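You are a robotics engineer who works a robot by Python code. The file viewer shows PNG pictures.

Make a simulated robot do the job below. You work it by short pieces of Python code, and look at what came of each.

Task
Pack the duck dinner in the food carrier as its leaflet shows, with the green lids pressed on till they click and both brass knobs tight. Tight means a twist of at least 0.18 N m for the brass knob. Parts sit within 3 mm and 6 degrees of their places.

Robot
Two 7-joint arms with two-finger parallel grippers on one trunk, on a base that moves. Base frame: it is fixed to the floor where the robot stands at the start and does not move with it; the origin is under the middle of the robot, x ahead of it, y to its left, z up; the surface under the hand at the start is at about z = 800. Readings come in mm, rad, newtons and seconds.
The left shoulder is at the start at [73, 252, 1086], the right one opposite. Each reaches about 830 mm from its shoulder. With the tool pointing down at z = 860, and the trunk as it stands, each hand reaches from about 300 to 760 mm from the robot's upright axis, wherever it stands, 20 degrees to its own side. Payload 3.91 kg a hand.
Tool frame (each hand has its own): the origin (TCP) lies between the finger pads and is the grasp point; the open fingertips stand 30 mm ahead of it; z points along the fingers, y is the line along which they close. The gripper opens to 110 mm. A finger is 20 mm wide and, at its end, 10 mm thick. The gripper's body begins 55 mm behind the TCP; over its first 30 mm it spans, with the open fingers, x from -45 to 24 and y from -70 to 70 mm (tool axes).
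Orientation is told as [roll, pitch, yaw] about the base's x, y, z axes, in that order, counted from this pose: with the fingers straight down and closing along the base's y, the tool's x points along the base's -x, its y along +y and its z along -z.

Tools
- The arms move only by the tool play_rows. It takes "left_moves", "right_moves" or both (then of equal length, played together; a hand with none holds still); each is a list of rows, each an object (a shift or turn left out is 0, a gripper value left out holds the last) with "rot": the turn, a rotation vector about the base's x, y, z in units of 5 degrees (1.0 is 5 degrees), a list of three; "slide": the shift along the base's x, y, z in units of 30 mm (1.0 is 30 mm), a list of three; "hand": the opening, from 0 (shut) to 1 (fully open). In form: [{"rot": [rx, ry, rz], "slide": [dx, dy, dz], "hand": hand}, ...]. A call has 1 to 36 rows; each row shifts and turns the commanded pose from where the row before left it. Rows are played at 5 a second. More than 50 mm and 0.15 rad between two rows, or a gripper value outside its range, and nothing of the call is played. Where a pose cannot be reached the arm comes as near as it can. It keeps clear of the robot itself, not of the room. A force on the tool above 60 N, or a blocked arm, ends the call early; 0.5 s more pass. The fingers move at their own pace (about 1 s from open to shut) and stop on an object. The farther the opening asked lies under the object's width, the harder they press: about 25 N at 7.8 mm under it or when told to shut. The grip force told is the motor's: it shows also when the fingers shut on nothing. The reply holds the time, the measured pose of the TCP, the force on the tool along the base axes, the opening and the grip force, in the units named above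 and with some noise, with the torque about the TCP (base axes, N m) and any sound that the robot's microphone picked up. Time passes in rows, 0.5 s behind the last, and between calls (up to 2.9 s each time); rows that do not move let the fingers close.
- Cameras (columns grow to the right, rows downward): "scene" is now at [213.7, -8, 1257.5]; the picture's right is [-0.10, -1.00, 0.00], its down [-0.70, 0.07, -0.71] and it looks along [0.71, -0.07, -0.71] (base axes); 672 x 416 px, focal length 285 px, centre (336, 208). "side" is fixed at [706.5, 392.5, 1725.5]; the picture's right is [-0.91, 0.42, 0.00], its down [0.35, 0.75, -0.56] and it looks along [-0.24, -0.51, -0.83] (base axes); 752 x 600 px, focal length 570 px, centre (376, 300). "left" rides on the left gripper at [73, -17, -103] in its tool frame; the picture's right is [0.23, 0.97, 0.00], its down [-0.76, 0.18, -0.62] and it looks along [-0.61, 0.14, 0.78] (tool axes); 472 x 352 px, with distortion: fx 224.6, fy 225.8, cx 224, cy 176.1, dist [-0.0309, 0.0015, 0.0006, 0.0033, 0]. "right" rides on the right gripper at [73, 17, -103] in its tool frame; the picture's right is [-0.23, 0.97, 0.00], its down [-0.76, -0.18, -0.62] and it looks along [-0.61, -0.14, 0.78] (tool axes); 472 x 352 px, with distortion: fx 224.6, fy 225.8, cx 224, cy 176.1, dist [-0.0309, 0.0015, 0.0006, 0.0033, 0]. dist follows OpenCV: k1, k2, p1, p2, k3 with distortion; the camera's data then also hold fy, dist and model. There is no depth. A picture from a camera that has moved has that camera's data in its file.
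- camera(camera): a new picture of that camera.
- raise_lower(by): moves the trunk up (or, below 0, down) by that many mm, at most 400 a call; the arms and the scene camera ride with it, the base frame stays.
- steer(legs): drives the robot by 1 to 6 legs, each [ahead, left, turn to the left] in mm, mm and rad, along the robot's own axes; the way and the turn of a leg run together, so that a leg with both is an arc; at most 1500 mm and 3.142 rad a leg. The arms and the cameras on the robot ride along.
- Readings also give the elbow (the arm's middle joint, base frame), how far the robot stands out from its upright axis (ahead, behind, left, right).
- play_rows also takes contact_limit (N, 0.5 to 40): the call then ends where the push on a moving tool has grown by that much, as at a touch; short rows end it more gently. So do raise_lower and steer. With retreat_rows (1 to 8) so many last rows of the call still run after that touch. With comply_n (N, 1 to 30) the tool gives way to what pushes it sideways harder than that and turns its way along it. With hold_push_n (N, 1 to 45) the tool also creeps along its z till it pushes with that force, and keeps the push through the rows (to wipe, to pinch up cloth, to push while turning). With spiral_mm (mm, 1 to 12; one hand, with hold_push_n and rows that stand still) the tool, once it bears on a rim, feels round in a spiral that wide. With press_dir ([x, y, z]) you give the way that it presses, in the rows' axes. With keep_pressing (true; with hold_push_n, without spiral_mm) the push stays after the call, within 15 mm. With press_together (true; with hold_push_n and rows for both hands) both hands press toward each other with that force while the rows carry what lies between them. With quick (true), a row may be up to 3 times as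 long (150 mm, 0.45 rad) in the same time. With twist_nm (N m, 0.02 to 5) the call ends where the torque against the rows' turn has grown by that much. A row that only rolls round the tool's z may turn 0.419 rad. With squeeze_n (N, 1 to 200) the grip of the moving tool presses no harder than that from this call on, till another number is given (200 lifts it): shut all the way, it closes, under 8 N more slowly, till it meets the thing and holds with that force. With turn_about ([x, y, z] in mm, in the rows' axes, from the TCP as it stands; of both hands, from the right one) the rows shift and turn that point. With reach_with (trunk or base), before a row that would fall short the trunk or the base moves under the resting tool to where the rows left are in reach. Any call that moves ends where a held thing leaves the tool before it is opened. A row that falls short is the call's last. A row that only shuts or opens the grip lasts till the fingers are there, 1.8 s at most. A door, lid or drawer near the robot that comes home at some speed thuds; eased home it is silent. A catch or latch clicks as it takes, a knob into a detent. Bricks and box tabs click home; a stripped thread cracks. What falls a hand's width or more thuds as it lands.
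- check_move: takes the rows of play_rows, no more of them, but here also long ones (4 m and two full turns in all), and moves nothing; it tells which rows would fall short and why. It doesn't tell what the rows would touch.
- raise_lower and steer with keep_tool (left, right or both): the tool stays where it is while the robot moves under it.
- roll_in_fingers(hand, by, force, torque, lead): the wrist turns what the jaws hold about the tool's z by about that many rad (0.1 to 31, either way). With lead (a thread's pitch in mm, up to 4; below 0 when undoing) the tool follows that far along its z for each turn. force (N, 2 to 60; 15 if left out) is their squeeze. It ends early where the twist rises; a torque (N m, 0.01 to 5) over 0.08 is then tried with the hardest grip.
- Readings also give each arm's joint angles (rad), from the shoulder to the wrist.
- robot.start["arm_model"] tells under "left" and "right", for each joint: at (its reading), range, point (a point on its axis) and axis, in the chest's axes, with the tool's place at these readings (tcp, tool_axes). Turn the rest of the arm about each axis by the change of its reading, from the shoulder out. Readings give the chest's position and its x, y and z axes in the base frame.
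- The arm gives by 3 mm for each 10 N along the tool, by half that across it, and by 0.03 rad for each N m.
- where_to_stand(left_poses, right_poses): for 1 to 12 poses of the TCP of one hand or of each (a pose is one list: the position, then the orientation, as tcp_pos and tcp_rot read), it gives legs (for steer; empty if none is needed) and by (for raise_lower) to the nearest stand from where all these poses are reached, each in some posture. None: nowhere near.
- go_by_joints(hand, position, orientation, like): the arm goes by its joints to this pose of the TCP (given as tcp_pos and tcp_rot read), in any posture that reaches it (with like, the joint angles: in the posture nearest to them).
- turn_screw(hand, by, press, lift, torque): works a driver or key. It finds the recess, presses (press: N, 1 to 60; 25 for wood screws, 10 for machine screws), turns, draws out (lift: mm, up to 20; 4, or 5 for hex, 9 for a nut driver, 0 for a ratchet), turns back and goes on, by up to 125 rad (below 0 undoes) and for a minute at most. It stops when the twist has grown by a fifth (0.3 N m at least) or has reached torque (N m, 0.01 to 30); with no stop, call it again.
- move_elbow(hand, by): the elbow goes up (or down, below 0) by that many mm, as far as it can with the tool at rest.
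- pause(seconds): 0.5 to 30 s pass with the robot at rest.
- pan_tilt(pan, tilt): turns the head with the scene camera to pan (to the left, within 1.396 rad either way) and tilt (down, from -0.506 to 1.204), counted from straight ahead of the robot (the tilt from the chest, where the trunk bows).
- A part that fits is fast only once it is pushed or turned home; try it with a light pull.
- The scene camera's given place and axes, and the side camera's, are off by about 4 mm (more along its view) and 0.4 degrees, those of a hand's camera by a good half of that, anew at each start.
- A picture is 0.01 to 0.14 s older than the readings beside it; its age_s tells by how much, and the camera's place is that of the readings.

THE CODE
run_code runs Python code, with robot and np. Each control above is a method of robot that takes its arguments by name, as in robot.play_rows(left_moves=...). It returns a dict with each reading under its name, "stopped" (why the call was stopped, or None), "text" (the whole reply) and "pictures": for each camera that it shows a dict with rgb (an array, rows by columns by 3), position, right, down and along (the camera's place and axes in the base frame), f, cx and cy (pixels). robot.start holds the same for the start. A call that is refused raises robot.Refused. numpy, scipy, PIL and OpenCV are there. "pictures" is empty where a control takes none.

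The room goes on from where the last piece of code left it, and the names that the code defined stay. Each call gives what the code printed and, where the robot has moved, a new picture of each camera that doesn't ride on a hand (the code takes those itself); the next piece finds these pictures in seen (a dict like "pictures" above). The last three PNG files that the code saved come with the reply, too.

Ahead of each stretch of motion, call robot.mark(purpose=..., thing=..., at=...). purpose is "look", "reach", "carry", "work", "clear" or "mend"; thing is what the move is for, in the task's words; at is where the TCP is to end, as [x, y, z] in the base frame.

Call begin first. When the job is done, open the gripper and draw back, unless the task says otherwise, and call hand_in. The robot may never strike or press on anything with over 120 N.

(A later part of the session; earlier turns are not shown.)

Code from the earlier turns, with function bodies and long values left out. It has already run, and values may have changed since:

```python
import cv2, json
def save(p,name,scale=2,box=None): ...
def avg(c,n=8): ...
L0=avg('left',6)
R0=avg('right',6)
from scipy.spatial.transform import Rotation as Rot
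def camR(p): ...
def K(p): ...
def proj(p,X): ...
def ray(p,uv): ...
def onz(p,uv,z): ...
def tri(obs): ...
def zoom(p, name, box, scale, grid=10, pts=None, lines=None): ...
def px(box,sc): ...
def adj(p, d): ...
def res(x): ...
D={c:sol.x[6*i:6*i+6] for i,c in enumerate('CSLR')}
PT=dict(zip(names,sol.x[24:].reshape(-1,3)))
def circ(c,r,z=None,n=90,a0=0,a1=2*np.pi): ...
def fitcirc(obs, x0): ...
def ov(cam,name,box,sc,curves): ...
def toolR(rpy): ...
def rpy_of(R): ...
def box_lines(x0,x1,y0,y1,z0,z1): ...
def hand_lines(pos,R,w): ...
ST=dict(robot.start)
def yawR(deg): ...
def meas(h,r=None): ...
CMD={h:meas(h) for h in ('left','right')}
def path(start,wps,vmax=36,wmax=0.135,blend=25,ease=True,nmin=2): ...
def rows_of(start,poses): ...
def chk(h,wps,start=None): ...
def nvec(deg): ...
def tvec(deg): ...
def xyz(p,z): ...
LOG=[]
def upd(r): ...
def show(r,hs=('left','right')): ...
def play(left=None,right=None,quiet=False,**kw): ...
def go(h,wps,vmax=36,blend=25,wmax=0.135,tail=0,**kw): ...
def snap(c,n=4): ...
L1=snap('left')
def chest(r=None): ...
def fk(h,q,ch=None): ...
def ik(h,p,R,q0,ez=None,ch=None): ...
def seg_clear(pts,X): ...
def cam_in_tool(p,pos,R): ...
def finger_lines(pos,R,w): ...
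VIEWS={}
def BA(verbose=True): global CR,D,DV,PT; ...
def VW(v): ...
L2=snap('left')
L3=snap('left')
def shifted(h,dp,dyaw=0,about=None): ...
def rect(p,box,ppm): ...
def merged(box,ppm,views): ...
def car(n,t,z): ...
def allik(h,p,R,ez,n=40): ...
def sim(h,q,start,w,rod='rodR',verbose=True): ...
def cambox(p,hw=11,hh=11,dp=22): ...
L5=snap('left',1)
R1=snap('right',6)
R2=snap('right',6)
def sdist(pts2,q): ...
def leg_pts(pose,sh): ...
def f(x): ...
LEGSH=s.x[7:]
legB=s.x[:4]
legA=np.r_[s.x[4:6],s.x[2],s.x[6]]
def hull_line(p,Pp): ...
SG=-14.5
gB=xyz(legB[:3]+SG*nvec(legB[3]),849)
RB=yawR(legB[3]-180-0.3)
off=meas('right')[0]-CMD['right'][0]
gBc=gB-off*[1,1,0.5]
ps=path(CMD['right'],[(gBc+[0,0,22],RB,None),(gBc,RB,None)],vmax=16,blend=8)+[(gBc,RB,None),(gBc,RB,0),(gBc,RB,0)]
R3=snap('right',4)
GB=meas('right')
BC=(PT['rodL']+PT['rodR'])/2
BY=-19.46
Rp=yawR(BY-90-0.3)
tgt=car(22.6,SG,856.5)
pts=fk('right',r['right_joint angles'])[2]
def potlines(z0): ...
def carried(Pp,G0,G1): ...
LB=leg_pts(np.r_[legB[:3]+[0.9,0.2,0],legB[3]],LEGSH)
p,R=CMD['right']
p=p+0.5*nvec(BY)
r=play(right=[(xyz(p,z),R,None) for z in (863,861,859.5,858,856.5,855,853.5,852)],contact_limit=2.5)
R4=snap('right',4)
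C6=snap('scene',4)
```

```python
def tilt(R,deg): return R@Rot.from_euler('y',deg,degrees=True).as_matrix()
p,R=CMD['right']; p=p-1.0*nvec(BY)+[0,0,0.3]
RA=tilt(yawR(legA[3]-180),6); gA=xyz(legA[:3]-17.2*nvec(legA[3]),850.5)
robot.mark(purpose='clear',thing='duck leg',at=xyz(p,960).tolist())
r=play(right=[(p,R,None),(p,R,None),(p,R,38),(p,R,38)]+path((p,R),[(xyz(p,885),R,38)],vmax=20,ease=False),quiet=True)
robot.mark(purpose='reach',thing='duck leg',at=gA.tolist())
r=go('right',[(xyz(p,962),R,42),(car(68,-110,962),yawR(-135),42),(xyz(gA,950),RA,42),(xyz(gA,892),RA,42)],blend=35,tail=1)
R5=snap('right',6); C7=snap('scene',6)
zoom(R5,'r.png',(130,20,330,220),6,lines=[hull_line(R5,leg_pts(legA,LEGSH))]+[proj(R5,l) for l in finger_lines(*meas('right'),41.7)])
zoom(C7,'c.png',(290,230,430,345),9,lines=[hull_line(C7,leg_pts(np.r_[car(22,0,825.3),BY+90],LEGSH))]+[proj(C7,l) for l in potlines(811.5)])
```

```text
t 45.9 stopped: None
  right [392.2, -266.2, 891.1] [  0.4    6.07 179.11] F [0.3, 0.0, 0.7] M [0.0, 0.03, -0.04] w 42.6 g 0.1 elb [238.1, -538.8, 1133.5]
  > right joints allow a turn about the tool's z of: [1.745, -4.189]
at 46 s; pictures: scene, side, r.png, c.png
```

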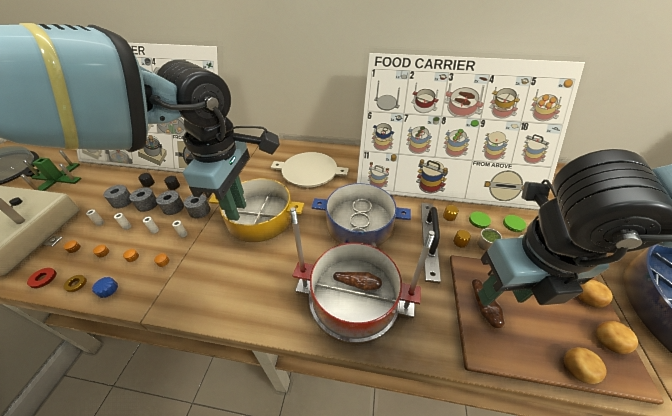

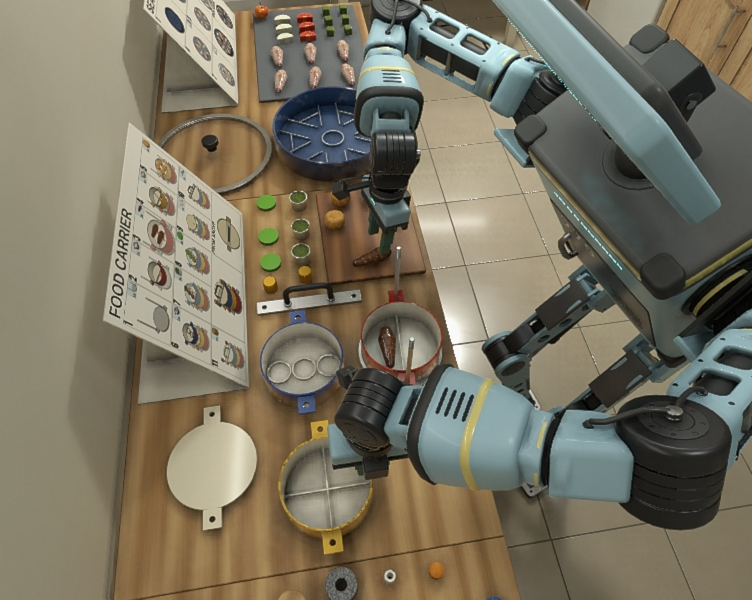

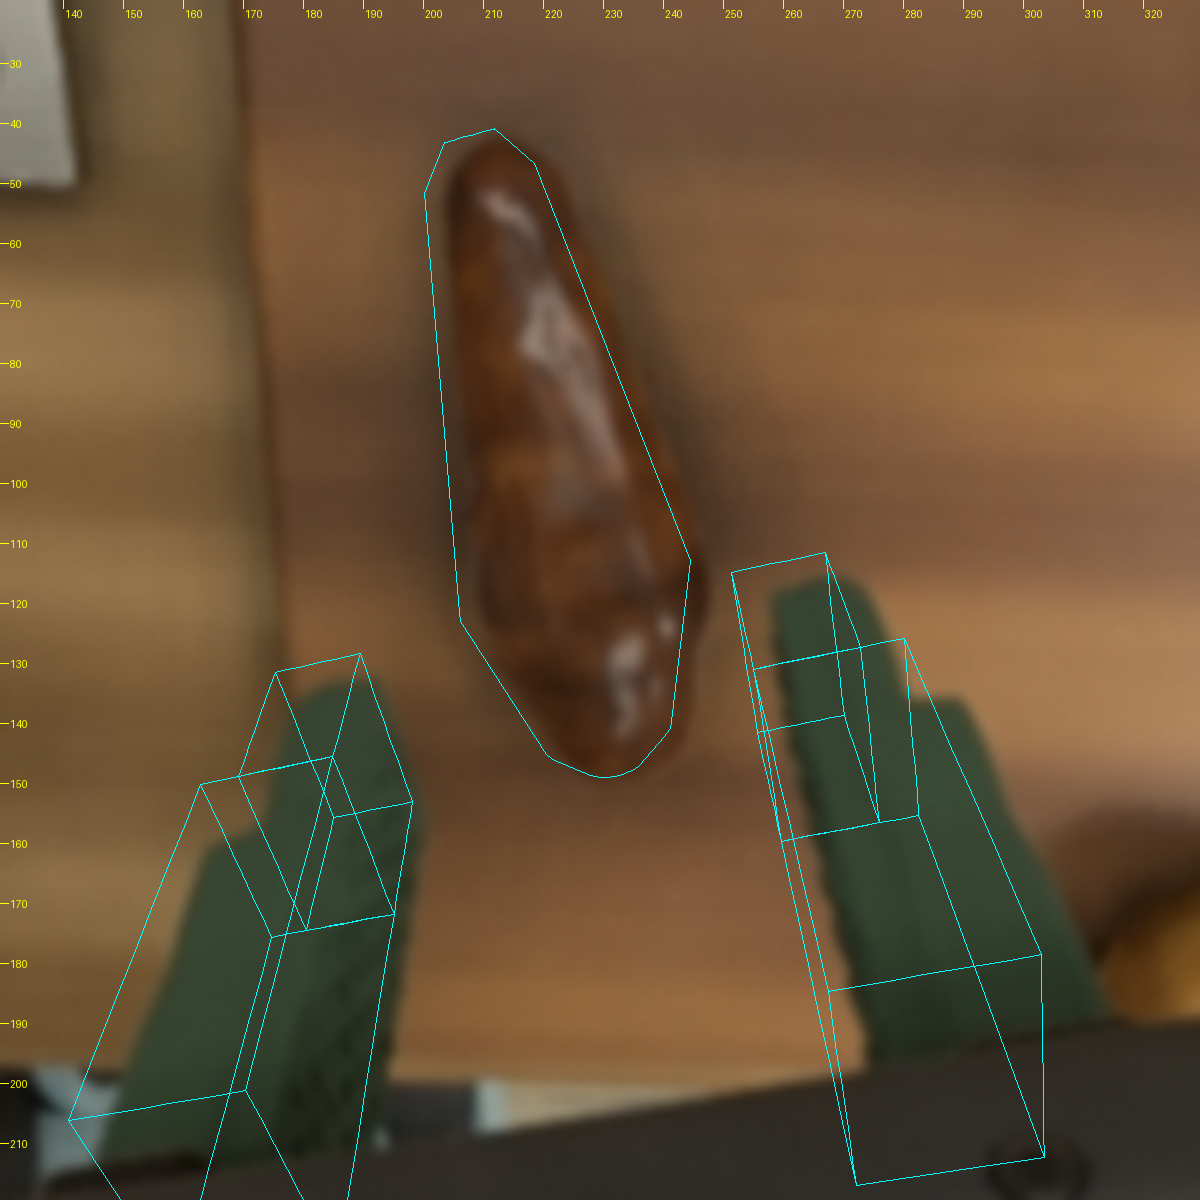

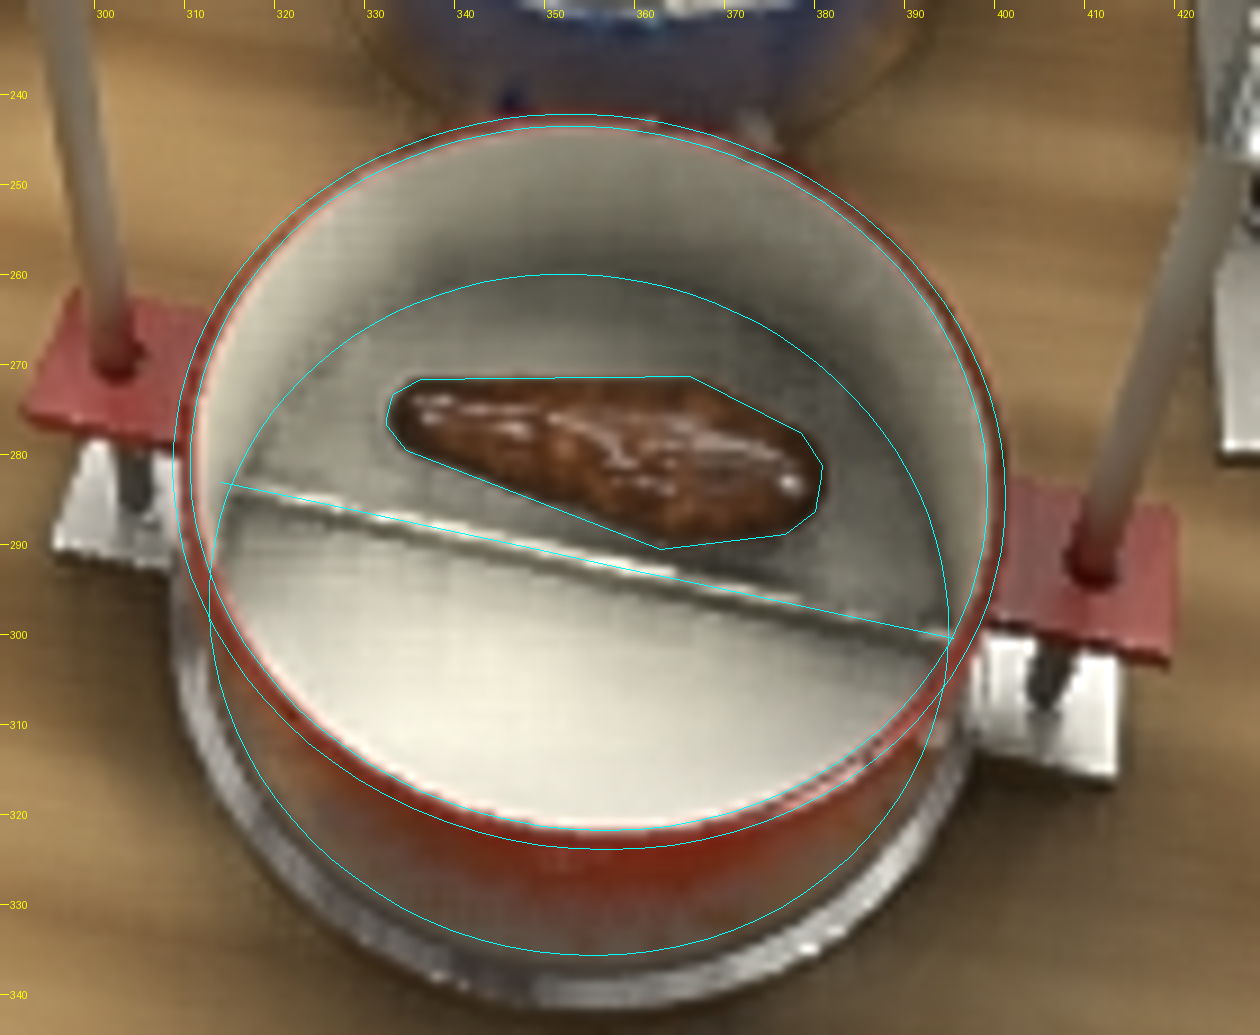

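```python
import re
def pose_at(t,h):
    for tx in LOG+[robot.start['text']]:
        if abs(float(re.search(r'time_s: ([\d.]+)',tx).group(1))-t)<0.06:
            g_=lambda k:np.array(json.loads(re.search(h+'_'+k+r': (\[.*?\])',tx).group(1)))
            return g_('tcp_pos'),toolR(g_('tcp_rot'))
TP={'L0':pose_at(0,'left'),'L1':pose_at(3.4,'left'),'L2':pose_at(5.5,'left'),'L3':pose_at(10.0,'left'),'L5':pose_at(18.0,'left'),
    'R0':pose_at(0,'right'),'R1':(np.array([384.3,-370.2,1059.3]),toolR(np.radians([-0.23,0.23,-99.69]))),'R2':pose_at(30.3,'right'),'R3':pose_at(32.7,'right'),'R4':pose_at(40.2,'right'),'R5':pose_at(45.9,'right')}
raws=dict(L0=L0,L1=L1['raw'],L2=L2['raw'],L3=L3['raw'],L5=L5['raw'],R0=R0,R1=R1['raw'],R2=R2['raw'],R3=R3['raw'],R4=R4['raw'],R5=R5['raw'])
ref={}
for k in TP:
    t_,Rc=cam_in_tool(raws[k],*TP[k]); ref.setdefault(k[0],Rc)
    print(k,t_,np.degrees(Rot.from_matrix(Rc@ref[k[0]].T).as_rotvec()),np.round(TP[k][0]))
```

```text
L0 [  71.83  -16.86 -100.5 ] [0. 0. 0.] [ 360.  -60. 1148.]
L1 [  73.7   -16.63 -102.71] [-0.17 -0.02 -0.05] [567. 145. 899.]
L2 [  72.78  -16.37 -101.27] [-0.04 -0.03 -0.03] [568. 143. 852.]
L3 [  72.95  -17.9  -101.56] [ 0.01 -0.04  0.04] [ 516.  -80. 1020.]
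L5 [  74.18  -17.8  -102.11] [-0.09 -0.06 -0.08] [513. -81. 864.]
R0 [  73.3    16.4  -103.97] [0. 0. 0.] [ 321. -423. 1140.]
R1 [  73.36   16.85 -103.27] [ 0.04 -0.01 -0.02] [ 384. -370. 1059.]
R2 [  73.63   16.08 -102.74] [ 0.14  0.02 -0.05] [ 384. -370.  891.]
R3 [  72.25   16.29 -102.61] [ 0.07 -0.   -0.09] [ 386. -371.  850.]
R4 [  71.37   16.6  -101.64] [-0.06  0.08 -0.01] [466. -78. 854.]
R5 [  70.9    18.69 -103.05] [-0.02  0.02  0.09] [ 392. -266.  891.]
at 46 s; pictures: none, as the robot has not moved
```

```python
MOUNT={}
for s_ in 'LR':
    ks=[k for k in TP if k[0]==s_]; tt=[cam_in_tool(raws[k],*TP[k]) for k in ks]
    MOUNT[s_]=(np.mean([t[0] for t in tt],0),Rot.from_matrix(np.array([t[1] for t in tt])).mean().as_matrix())
def tied(raw,pose):
    q=dict(raw); t_,Rc=MOUNT[raw['key']]; q['given']=raw.get('given',raw['position']); q['position']=pose[0]+pose[1]@t_; q['right'],q['down'],q['along']=Rc@pose[1].T; q['tcp']=pose; return q
for k in ('L0','L1','L3','R0','R1','R2'): VIEWS[k]=tied(raws[k],TP[k])
_snap=snap
def snap(c,n=4):
    a=_snap(c,n)
    if c in('left','right'):
        q=tied(a['raw'],meas(c)); a=adj(q,D[q['key']]); a['raw']=q
    return a
for n in ('hL','hR'): pass
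BA()
R5=snap('right',6); L6=snap('left',6)
zoom(R5,'r.png',(0,0,472,240),3.2,pts=proj(R5,list(PT.values())),lines=[hull_line(R5,leg_pts(legA,LEGSH))]+[proj(R5,l) for l in finger_lines(*meas('right'),42.6)])
zoom(L6,'l.png',(0,0,472,240),3.2,pts=proj(L6,list(PT.values())),lines=[proj(L6,circ(CR['yelrim'],r_)) for r_ in (69.2,72)]+[proj(L6,l) for l in finger_lines(*meas('left'),20.4)])
```

```text
C [-2.12  3.29  0.54] [ 0.29 -0.28  0.54]
S [ 0.5  -1.33  2.43] [ 0.1   0.1  -0.22]
L [-0.55 -0.61  1.22] [-0.24  0.13 -0.22]
R [-2.66  1.38 -3.73] [-0.01  0.04 -0.03]
C0 [ 0.02  0.17 -0.09] [ 0.01 -0.01 -0.  ]
S0 [-0.  0.  0.] [-0. -0. -0.]
L0 [0.13 0.1  0.31] [-0.01  0.02 -0.01]
R0 [ 0.04  0.14 -0.21] [-0.  0. -0.]
L1 [-0.23 -0.08 -0.23] [-0.   -0.02  0.  ]
L3 [-0.01 -0.13  0.  ] [-0.    0.01 -0.01]
C3 [-0.13 -0.04  0.1 ] [ 0.   -0.    0.01]
S3 [ 0. -0.  0.] [ 0.  0. -0.]
R1 [ 0.13 -0.13  0.07] [0.01 0.   0.  ]
R2 [-0.52  0.18 -0.  ] [-0.01  0.   -0.  ]
redL [521.16 247.01 845.66] {}
redR [474.88  79.2  845.64] {}
yelL [686.33 206.25 845.64] {}
yelR [640.08  38.68 845.79] {}
bluL [644.84 -10.17 845.44] {}
bluR [ 598.33 -177.75  845.59] {}
covL [840.71  91.53 811.92] {}
covR [795.12 -76.43 811.93] {}
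hanN [ 476.92 -204.37  807.39] {}
hanF [ 644.63 -250.84  807.45] {}
rodL [476.85  26.33 997.39] {}
rodR [ 418.96 -137.96  997.51] {}
rodLb [476.81  26.39 810.5 ] {}
rodRb [ 418.94 -137.97  810.42] {}
cup1 [ 535.2  -337.38  827.51] {}
cup2 [ 511.68 -401.21  827.13] {'C0': [0.5, -0.0], 'R2': [0.0, -0.7]}
cup3 [ 487.87 -480.13  827.48] {}
lid1 [ 597.49 -351.83  807.57] {}
lid2 [ 579.78 -419.79  807.52] {}
lid3 [ 552.76 -513.89  807.49] {}
yelX [662.81 122.66 810.43] {'C0': [-0.5, -0.1], 'L0': [1.4, 1.1], 'L1': [0.0, -0.7]}
hL [ 478.99   26.18 1012.47] {}
hR [ 422.41 -138.35 1012.55] {}
p1 [ 440.26 -388.57  825.19] {}
p2 [ 402.51 -447.36  824.02] {}
p3 [ 333.71 -428.03  824.37] {}
p4 [ 303.49 -354.45  824.85] {}
{'redrim': array([498.07, 163.17, 851.02,  70.92]), 'yelrim': array([663.18, 122.44, 850.59,  70.76])}
redL 174.1 [498.02 163.1  845.65] -15.42
yelL 173.8 [663.2  122.47 845.72] -15.43
bluL 173.9 [621.59 -93.96 845.52] -15.51
covL 174.0 [817.91   7.55 811.92] -15.18
hanF 174.0 [ 560.77 -227.6   807.42] -105.49
rodL 174.2 [447.91 -55.81 997.45] -19.41
rodLb 174.3 [447.88 -55.79 810.46] -19.4
hL 174.0 [ 450.7   -56.08 1012.51] -18.98
at 46 s; pictures: r.png, l.png
```

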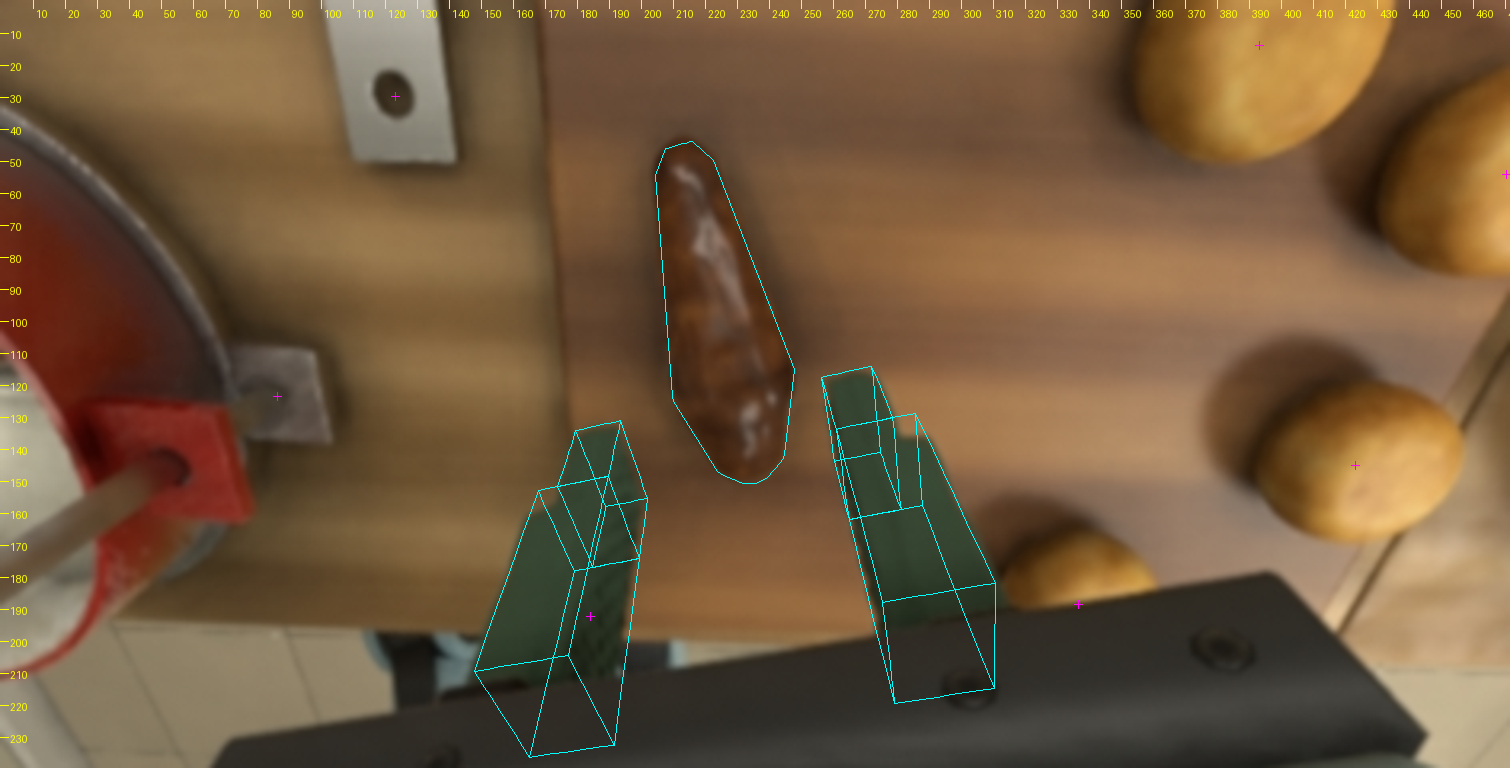

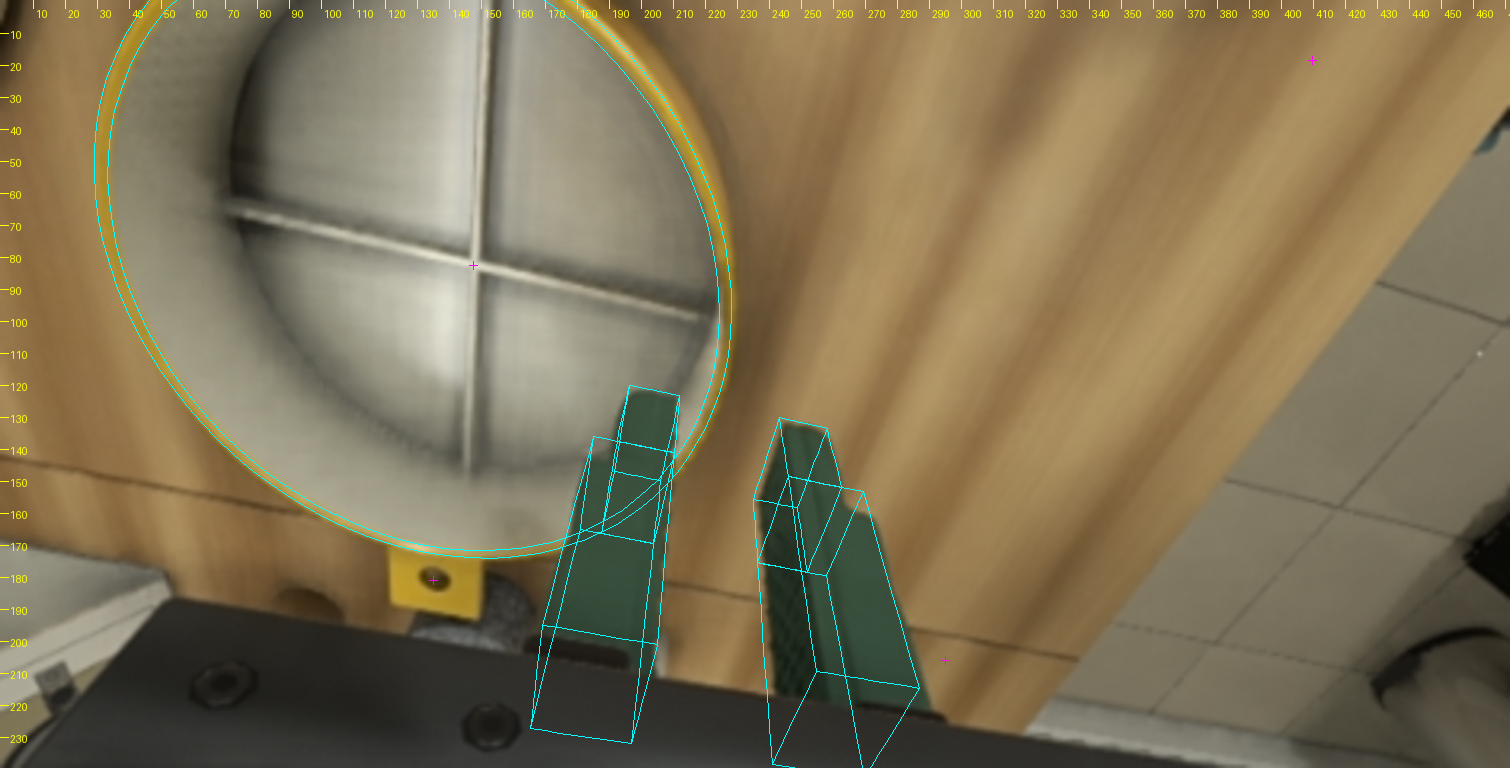

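```python
BC=(PT['rodL']+PT['rodR'])/2; BY=-19.42
def boxpts(x0,x1,y0,y1,z0,z1,st=5):
    g=[np.linspace(a,b,max(2,int(abs(b-a)/st)+1)) for a,b in ((x0,x1),(y0,y1),(z0,z1))]
    return np.array(np.meshgrid(*g)).reshape(3,-1).T
def hand_pts(h,w):
    s=1 if h=='right' else -1
    return np.vstack([boxpts(-10,10,w/2,w/2+10,4,30),boxpts(-10,10,-w/2-10,-w/2,4,30),boxpts(-11,11,w/2,w/2+15,-55,4),boxpts(-11,11,-w/2-15,-w/2,-55,4),
      boxpts(-24,24,-58,58,-110,-55,7),boxpts(-47,-24,-17,17,-115,-55,7),boxpts(64,100,s*5,s*36,-128,-95),boxpts(24,64,0,s*25,-128,-108),boxpts(-38,38,-38,38,-230,-110,9)])
def rod_clear(h,ps,w,extra=None):
    H=hand_pts(h,w); 
    if extra is not None: H=np.vstack([H,extra])
    best=(1e9,)
    for (a,A,_),(b,B,_2) in zip(ps[:-1],ps[1:]):
        for s in (0,0.5,1):
            X=(a*(1-s)+b*s)+H@(A*(1-s)+B*s).T
            for k in ('rodL','rodR'):
                dd=np.hypot(np.maximum(np.hypot(X[:,0]-PT[k][0],X[:,1]-PT[k][1])-4,0),np.maximum(X[:,2]-998,0)); i=dd.argmin()
                if dd[i]<best[0]: best=(round(dd[i],1),k,np.round(a),H[i].round())
    return best
p0=CMD['right'][0]; off=meas('right')[0]-p0
gAc=np.array([391.9,-266.7,850.3])-off*0.5
RpA=tilt(yawR(BY-90),6); tgt=car(-22.8,-17.6,855)
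wp=[(xyz(gAc,925),RA,None),(car(-45,-165,955),RpA,None),(car(-62,-80,962),RpA,None),(xyz(tgt,958),RpA,None),(xyz(tgt,895),RpA,None)]
pc=path((gAc,RA),wp,blend=30,vmax=32)
legT=(leg_pts(legA,LEGSH)-gAc)@RA
print(len(pc),rod_clear('right',pc,32,legT),rod_clear('right',path((xyz(tgt,895),RpA),[(tgt,RpA,None)]),36,legT))
print(chk('right',wp+[(tgt,RpA)])); q=sim('right',ST['right_joint angles'],CMD['right'],wp+[(tgt,RpA)])
```

```text
21 (np.float64(8.9), 'rodR', array([421., -65., 904.]), array([ -47.,   17., -108.])) (np.float64(8.2), 'rodR', array([421., -65., 889.]), array([ -47.,   17., -115.]))
every row is in reach
[ 392. -267.  925.] 0.0 [ 2.52  1.12 -1.94  2.36 -1.54  1.42  1.22] [ 232. -540. 1146.] [-148.  103.]
[ 351. -196.  955.] 0.0 [ 2.52  0.98 -1.8   2.43 -1.35  1.37  0.18] [ 267. -513. 1166.] [-104.  149.]
[ 363. -111.  962.] 0.0 [ 2.51  0.66 -1.76  2.3  -1.33  1.31  0.37] [ 333. -435. 1191.] [-16. 165.]
[421. -65. 958.] 0.0 [ 2.45  0.5  -1.76  2.04 -1.33  1.31  0.27] [ 363. -385. 1187.] [ 33. 156.]
[421. -65. 895.] 0.0 [ 2.35  0.48 -1.85  2.06 -1.48  1.22  0.31] [ 374. -381. 1155.] [32. 97.]
[421. -65. 855.] 0.0 [ 2.29  0.47 -1.91  2.05 -1.58  1.17  0.34] [ 379. -377. 1134.] [38. 61.]
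at 46 s; pictures: scene, side
```

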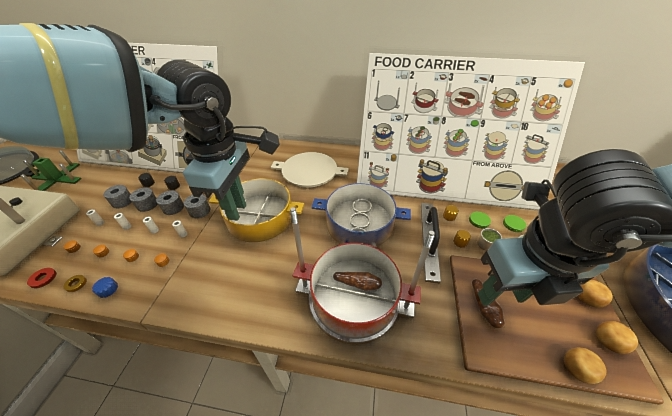

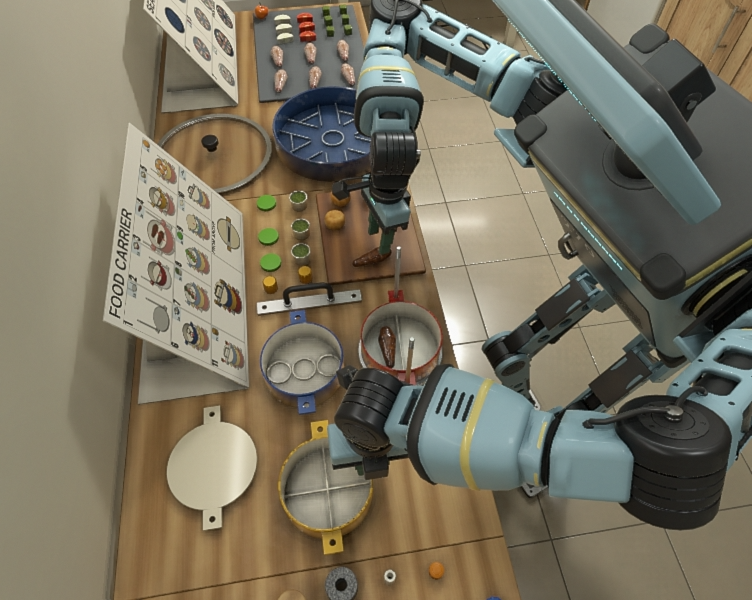

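```python
RA=tilt(yawR(legA[3]-180),5); RpA=tilt(yawR(BY-90),5); gAc=gAc+0.5*nvec(0); tgt=car(-22.8,-17.1,855)
robot.mark(purpose='reach',thing='duck leg',at=gAc.tolist())
ps=path(CMD['right'],[(gAc+[0,0,22],RA,None),(gAc,RA,None)],vmax=16,blend=8)+[(gAc,RA,None),(gAc,RA,0),(gAc,RA,0)]
r=play(right=ps,squeeze_n=12); GA=meas('right')
if 27<r['right_width']<35:
    robot.mark(purpose='carry',thing='duck leg',at=tgt.tolist())
    wp=[(xyz(gAc,925),RA,None),(car(-45,-165,955),RpA,None),(car(-62,-80,962),RpA,None),(xyz(tgt,958),RpA,None),(xyz(tgt,915),RpA,None)]
    r=go('right',wp,blend=30,vmax=30,tail=1)
R6=snap('right',4); C8=snap('scene',4)
LA=carried(leg_pts(legA,LEGSH),GA,meas('right'))
zoom(R6,'r.png',(60,0,400,240),4,lines=[hull_line(R6,LA),hull_line(R6,leg_pts(np.r_[car(22,0,825.3),BY+90],LEGSH))]+[proj(R6,l) for l in potlines(811.3)])
zoom(C8,'c.png',(260,160,470,350),6,lines=[hull_line(C8,LA)])
def nt(p): d=np.array(p)-BC; return np.round([d@nvec(BY),d@tvec(BY),p[2]],1)
print(nt(carried(legA[None,:3],GA,meas('right'))[0]),nt(meas('right')[0]))
```

```text
t 48.3 stopped: None
  right [390.4, -267.5, 848.8] [  0.34   4.87 179.05] F [0.5, 0.6, -0.6] M [0.01, -0.02, 0.0] w 30.8 g 11.9 elb [249.9, -534.4, 1122.0]
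  > left_mean force: [-0.08, -0.15, 0.07]
  > right_mean force: [-0.04, -0.37, -0.05]
  > right joints allow a turn about the tool's z of: [1.745, -4.189]
t 52.9 stopped: None
  right [420.4, -64.3, 915.1] [   0.34    4.87 -109.61] F [0.5, -0.9, 0.5] M [0.0, 0.0, 0.02] w 30.7 g 11.2 elb [371.0, -374.3, 1168.9]
  > right joints allow a turn about the tool's z of: [2.967, -3.316]
[-23.7   1.5 887.2] [-23.1 -17.1 915.1]
at 53 s; pictures: scene, side, r.png, c.png
```

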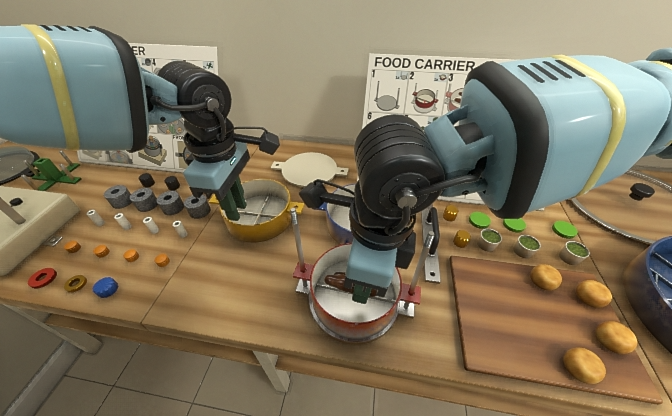

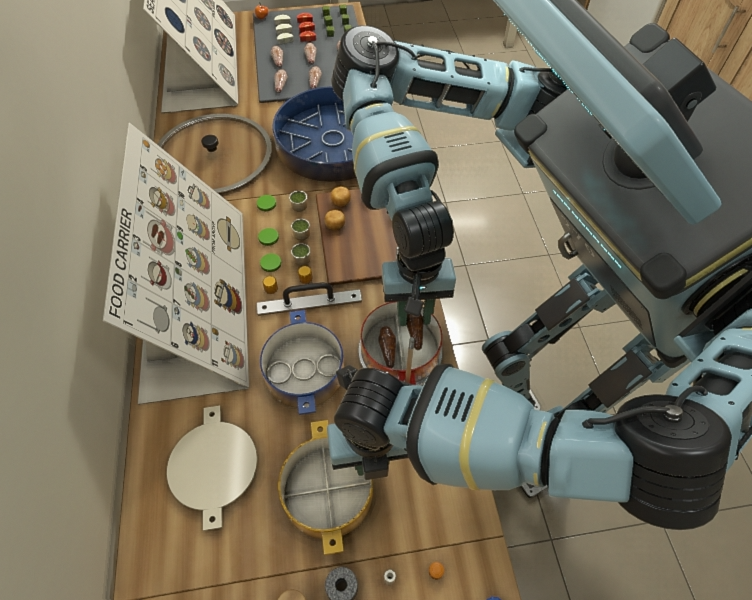

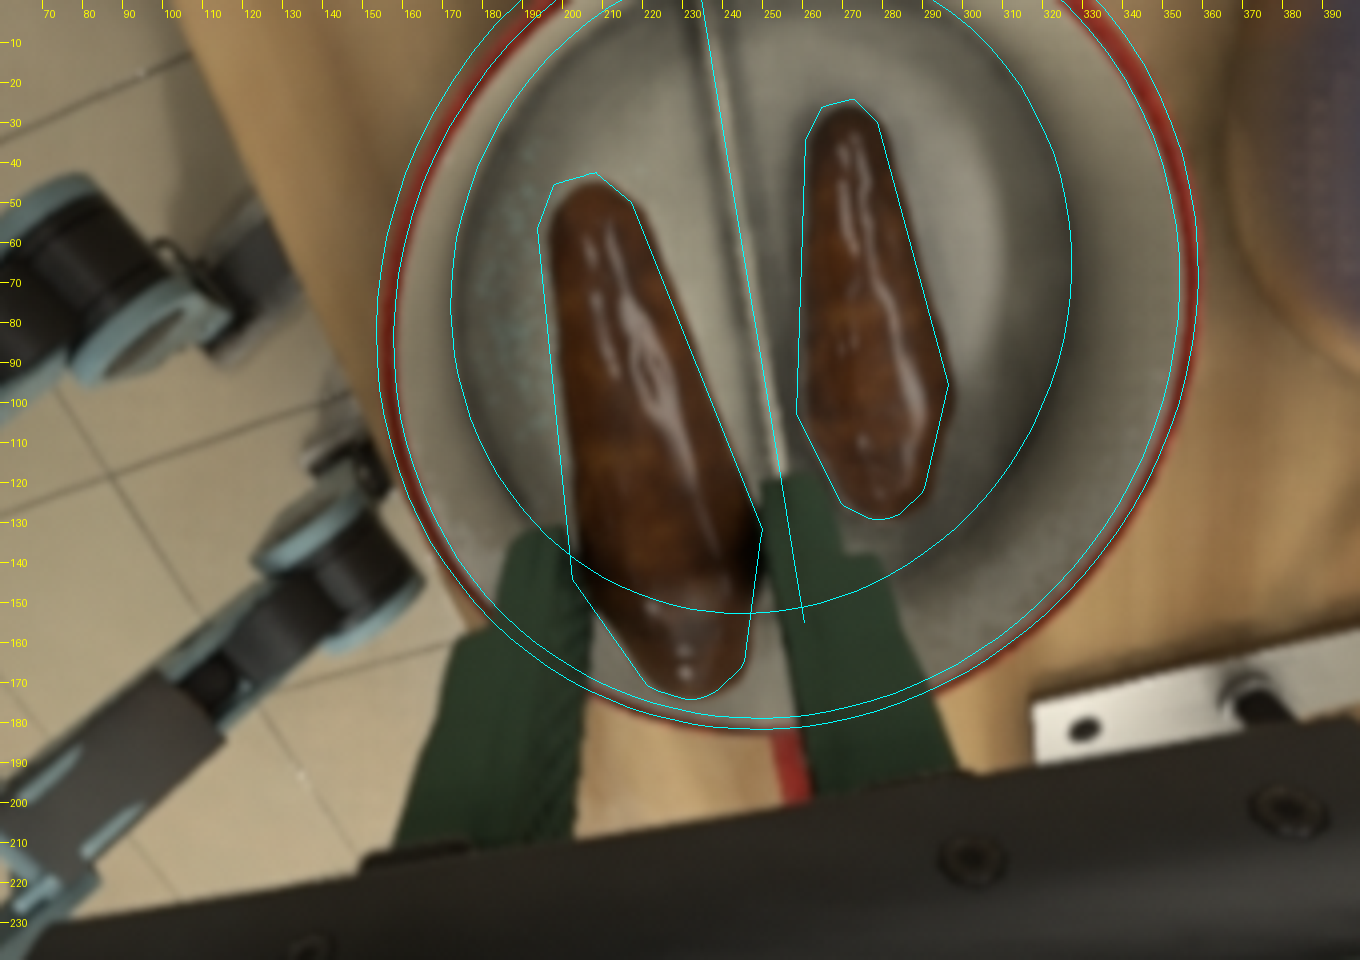

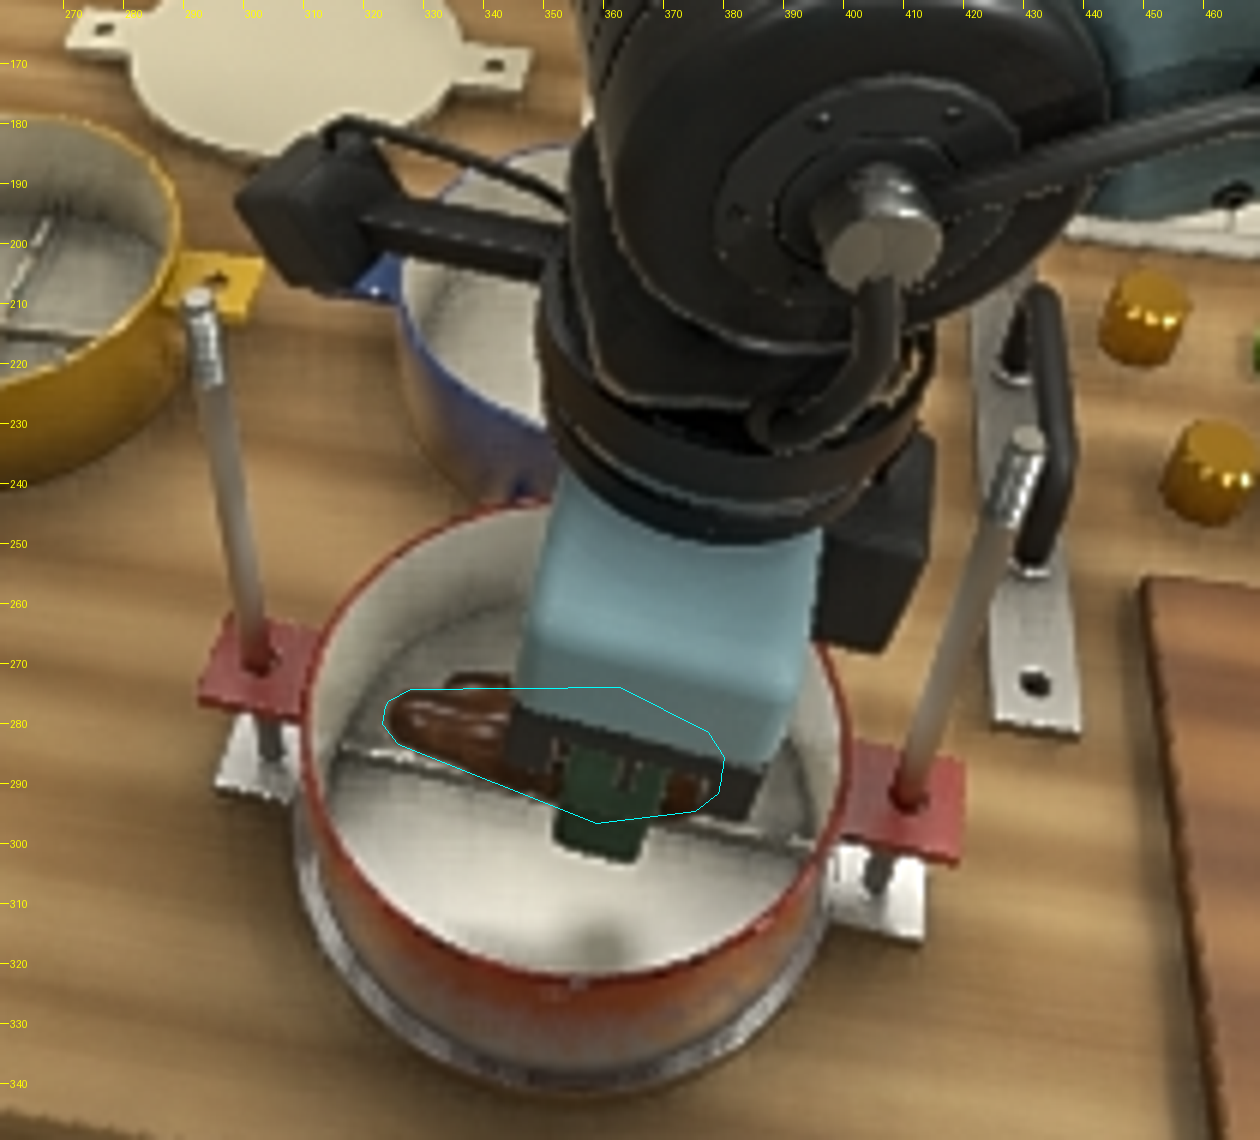

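```python
p,R=CMD['right']; p=p+0.6*nvec(BY)-1.4*tvec(BY)
r=go('right',[(xyz(p,864),R,None)],vmax=13)
if not r['stopped']:
    r=play(right=[(xyz(p,z),R,None) for z in (860.5,858,856.5,855,853.5,852,850.5)],contact_limit=2.5)
R6=snap('right',4)
zoom(R6,'r.png',(60,0,400,240),4,lines=[hull_line(R6,leg_pts(np.r_[car(s_,0,825.3),BY+90],LEGSH)) for s_ in (22,-22)]+[proj(R6,l) for l in potlines(811.3)])
print(nt(carried(legA[None,:3],GA,meas('right'))[0]),nt(meas('right')[0]))
```

```text
t 54.3 stopped: None
  right [419.0, -66.4, 862.4] [   0.29    4.81 -109.61] F [-0.4, -0.1, -0.7] M [0.0, -0.02, 0.03] w 30.7 g 11.0 elb [378.5, -374.1, 1140.4]
  > right joints allow a turn about the tool's z of: [2.618, -3.316]
t 56.2 stopped: stopped in row 7 (right hand): the force on the tool changed by as much as was asked; the commanded pose now lies on the row's line, as far along as the tool got
  right [419.6, -66.0, 855.1] [   0.4     4.81 -109.55] F [0.6, -0.4, 0.6] M [-0.05, 0.0, 0.0] w 30.7 g 11.3 elb [377.5, -373.8, 1141.7]
  > right joints allow a turn about the tool's z of: [2.618, -3.316]
  > stopped in row 7 (right hand): the force on the tool changed by as much as was asked; the commanded pose now lies on the row's line, as far along as the tool got
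[-23.9  -0.4 827.2] [-23.3 -19.  855.1]
at 56 s; pictures: scene, side, r.png
```

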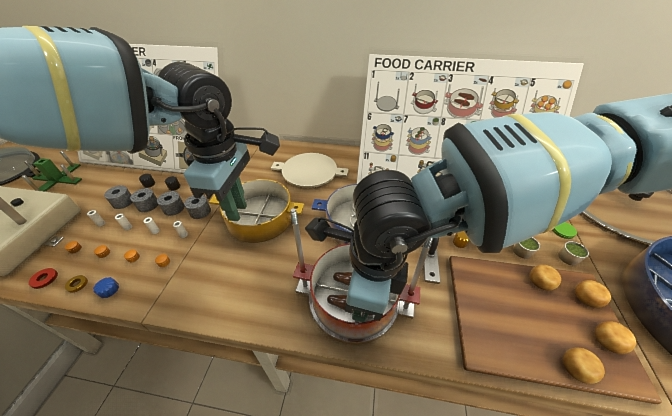

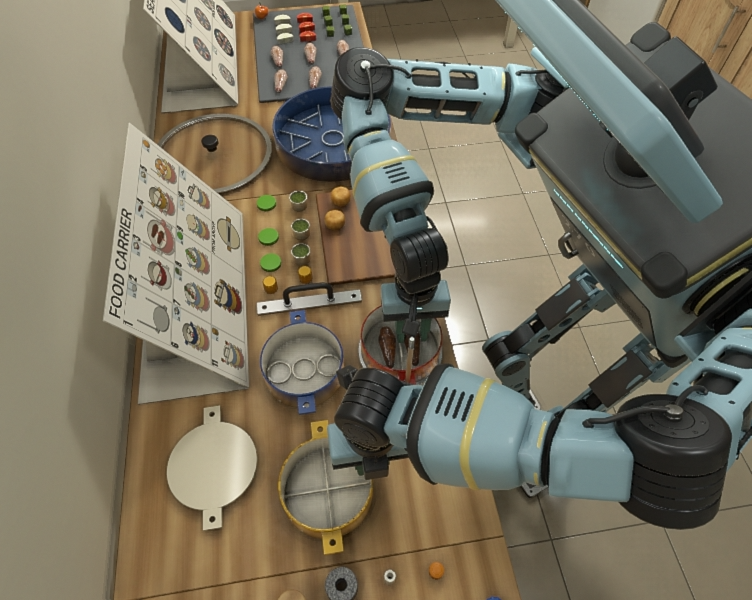

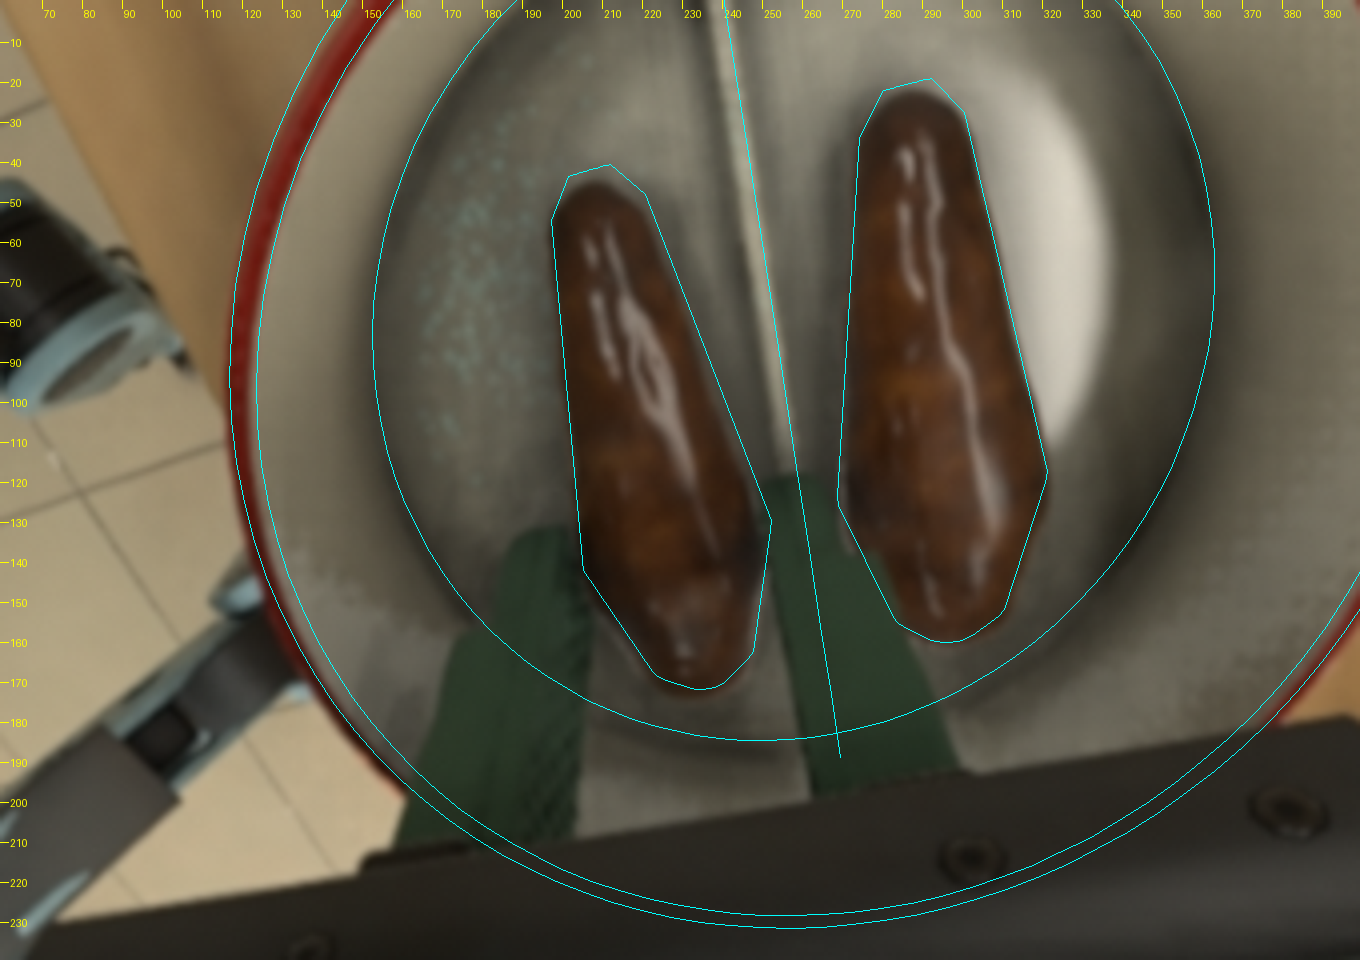

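```python
ZF_Y=866.3; PR=21.5
def pot_pose(n,t,phi,tl):
    R=tilt(yawR(phi-180),tl); c=car(n,t,ZF_Y+15)   # potato centre = pad contact, 25 mm ahead of the TCP
    return c-25*R[:,2],R
def clear_pot(n,t,phi,tl,w=48):
    p,R=pot_pose(n,t,phi,tl); X=p+hand_pts('right',w)@R.T
    rod=min(np.hypot(np.maximum(np.hypot(X[:,0]-PT[k][0],X[:,1]-PT[k][1])-4,0),np.maximum(X[:,2]-998,0)).min() for k in('rodL','rodR'))
    lo=X[X[:,2]<ZF_Y+50]; wall=69-np.hypot(lo[:,0]-BC[0],lo[:,1]-BC[1]).max()
    lo=X[X[:,2]<ZF_Y+28]; nb=min(np.hypot(*(lo[:,:2]-car(a,b,0)[:2]).T).min()-PR for a,b in ((-n,t),(n,-t)))
    return np.round([rod,wall,nb,X[:,2].min()-ZF_Y],1)
PLAN={}
for (n,t),phi0,sg in (((28,28),25.6,-1),((-28,28),115.6,-1),((28,-28),115.6,1),((-28,-28),25.6,1)):
    best=max(((min(c[0]/2,c[1],c[2])-0.02*abs(tl),phi0+a,tl,c) for a in range(-16,17,2) for tl in (0,4,6,8,10,12,-4,-6,-8,-10,-12) for c in [clear_pot(n,t,phi0+a,tl)]),key=lambda x:x[0])
    print((n,t),best); PLAN[(n,t)]=best[1:3]
```

```text
(28, 28) (np.float64(5.56), 25.6, 12, array([11.6,  8.2,  6.7,  8. ]))
(-28, 28) (np.float64(5.51), 115.6, 12, array([11.5,  8.2,  6.7,  8. ]))
(28, -28) (np.float64(5.51), 115.6, -12, array([11.5,  8.2,  6.7,  8. ]))
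(-28, -28) (np.float64(5.56), 25.6, -12, array([11.6,  8.2,  6.7,  8. ]))
at 56 s; pictures: none, as the robot has not moved
```

```python
p,R=CMD['right']
def pot_pick(k,phi,tl,dz=0):
    R=tilt(yawR(phi-180),tl); return xyz(PT[k],824.7+dz)-26.5*R[:,2],R
g1,Rg1=pot_pick('p1',25.6,12)
robot.mark(purpose='clear',thing='duck leg',at=(g1+[0,0,45]).tolist())
wp=[(xyz(p,962),R,None),(car(-62,-85,965),R,None),(car(-48,-170,960),tilt(yawR(-125),8),56),(xyz(g1,945),Rg1,56),(g1+[0,0,45],Rg1,56)]
pc=path((p,R),wp,blend=30,vmax=33); print(len(pc),rod_clear('right',pc[4:],45))
r=play(right=[(p,R,34.6),(p,R,34.6),(p,R,34.6)]+pc)
C9=snap('scene',6)
zoom(C9,'c.png',(290,230,430,345),9,lines=[hull_line(C9,leg_pts(np.r_[car(s_,0,825.3),BY+90],LEGSH)) for s_ in (22,-22)]+[proj(C9,l) for l in potlines(811.3)])
yc=(PT['yelL']+PT['yelR'])/2; gY=xyz(yc-70.5*nvec(-15.45),851.5); RY=yawR(74.55)
off=meas('left')[0]-CMD['left'][0]; print(off,gY)
```

```text
19 (np.float64(11.4), 'rodR', array([382., -98., 964.]), array([-11.,  38.,   4.]))
t 61.1 stopped: None
  right [435.6, -389.9, 894.5] [  -0.17   12.09 -154.24] F [0.3, -0.5, 0.6] M [0.02, -0.03, 0.04] w 55.7 g 0.0 elb [140.1, -579.1, 1100.1]
  > right joints allow a turn about the tool's z of: [2.618, -3.142]
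[-0.94 -0.13  1.2 ] [595.25 141.25 851.5 ]
at 61 s; pictures: scene, side, c.png
```

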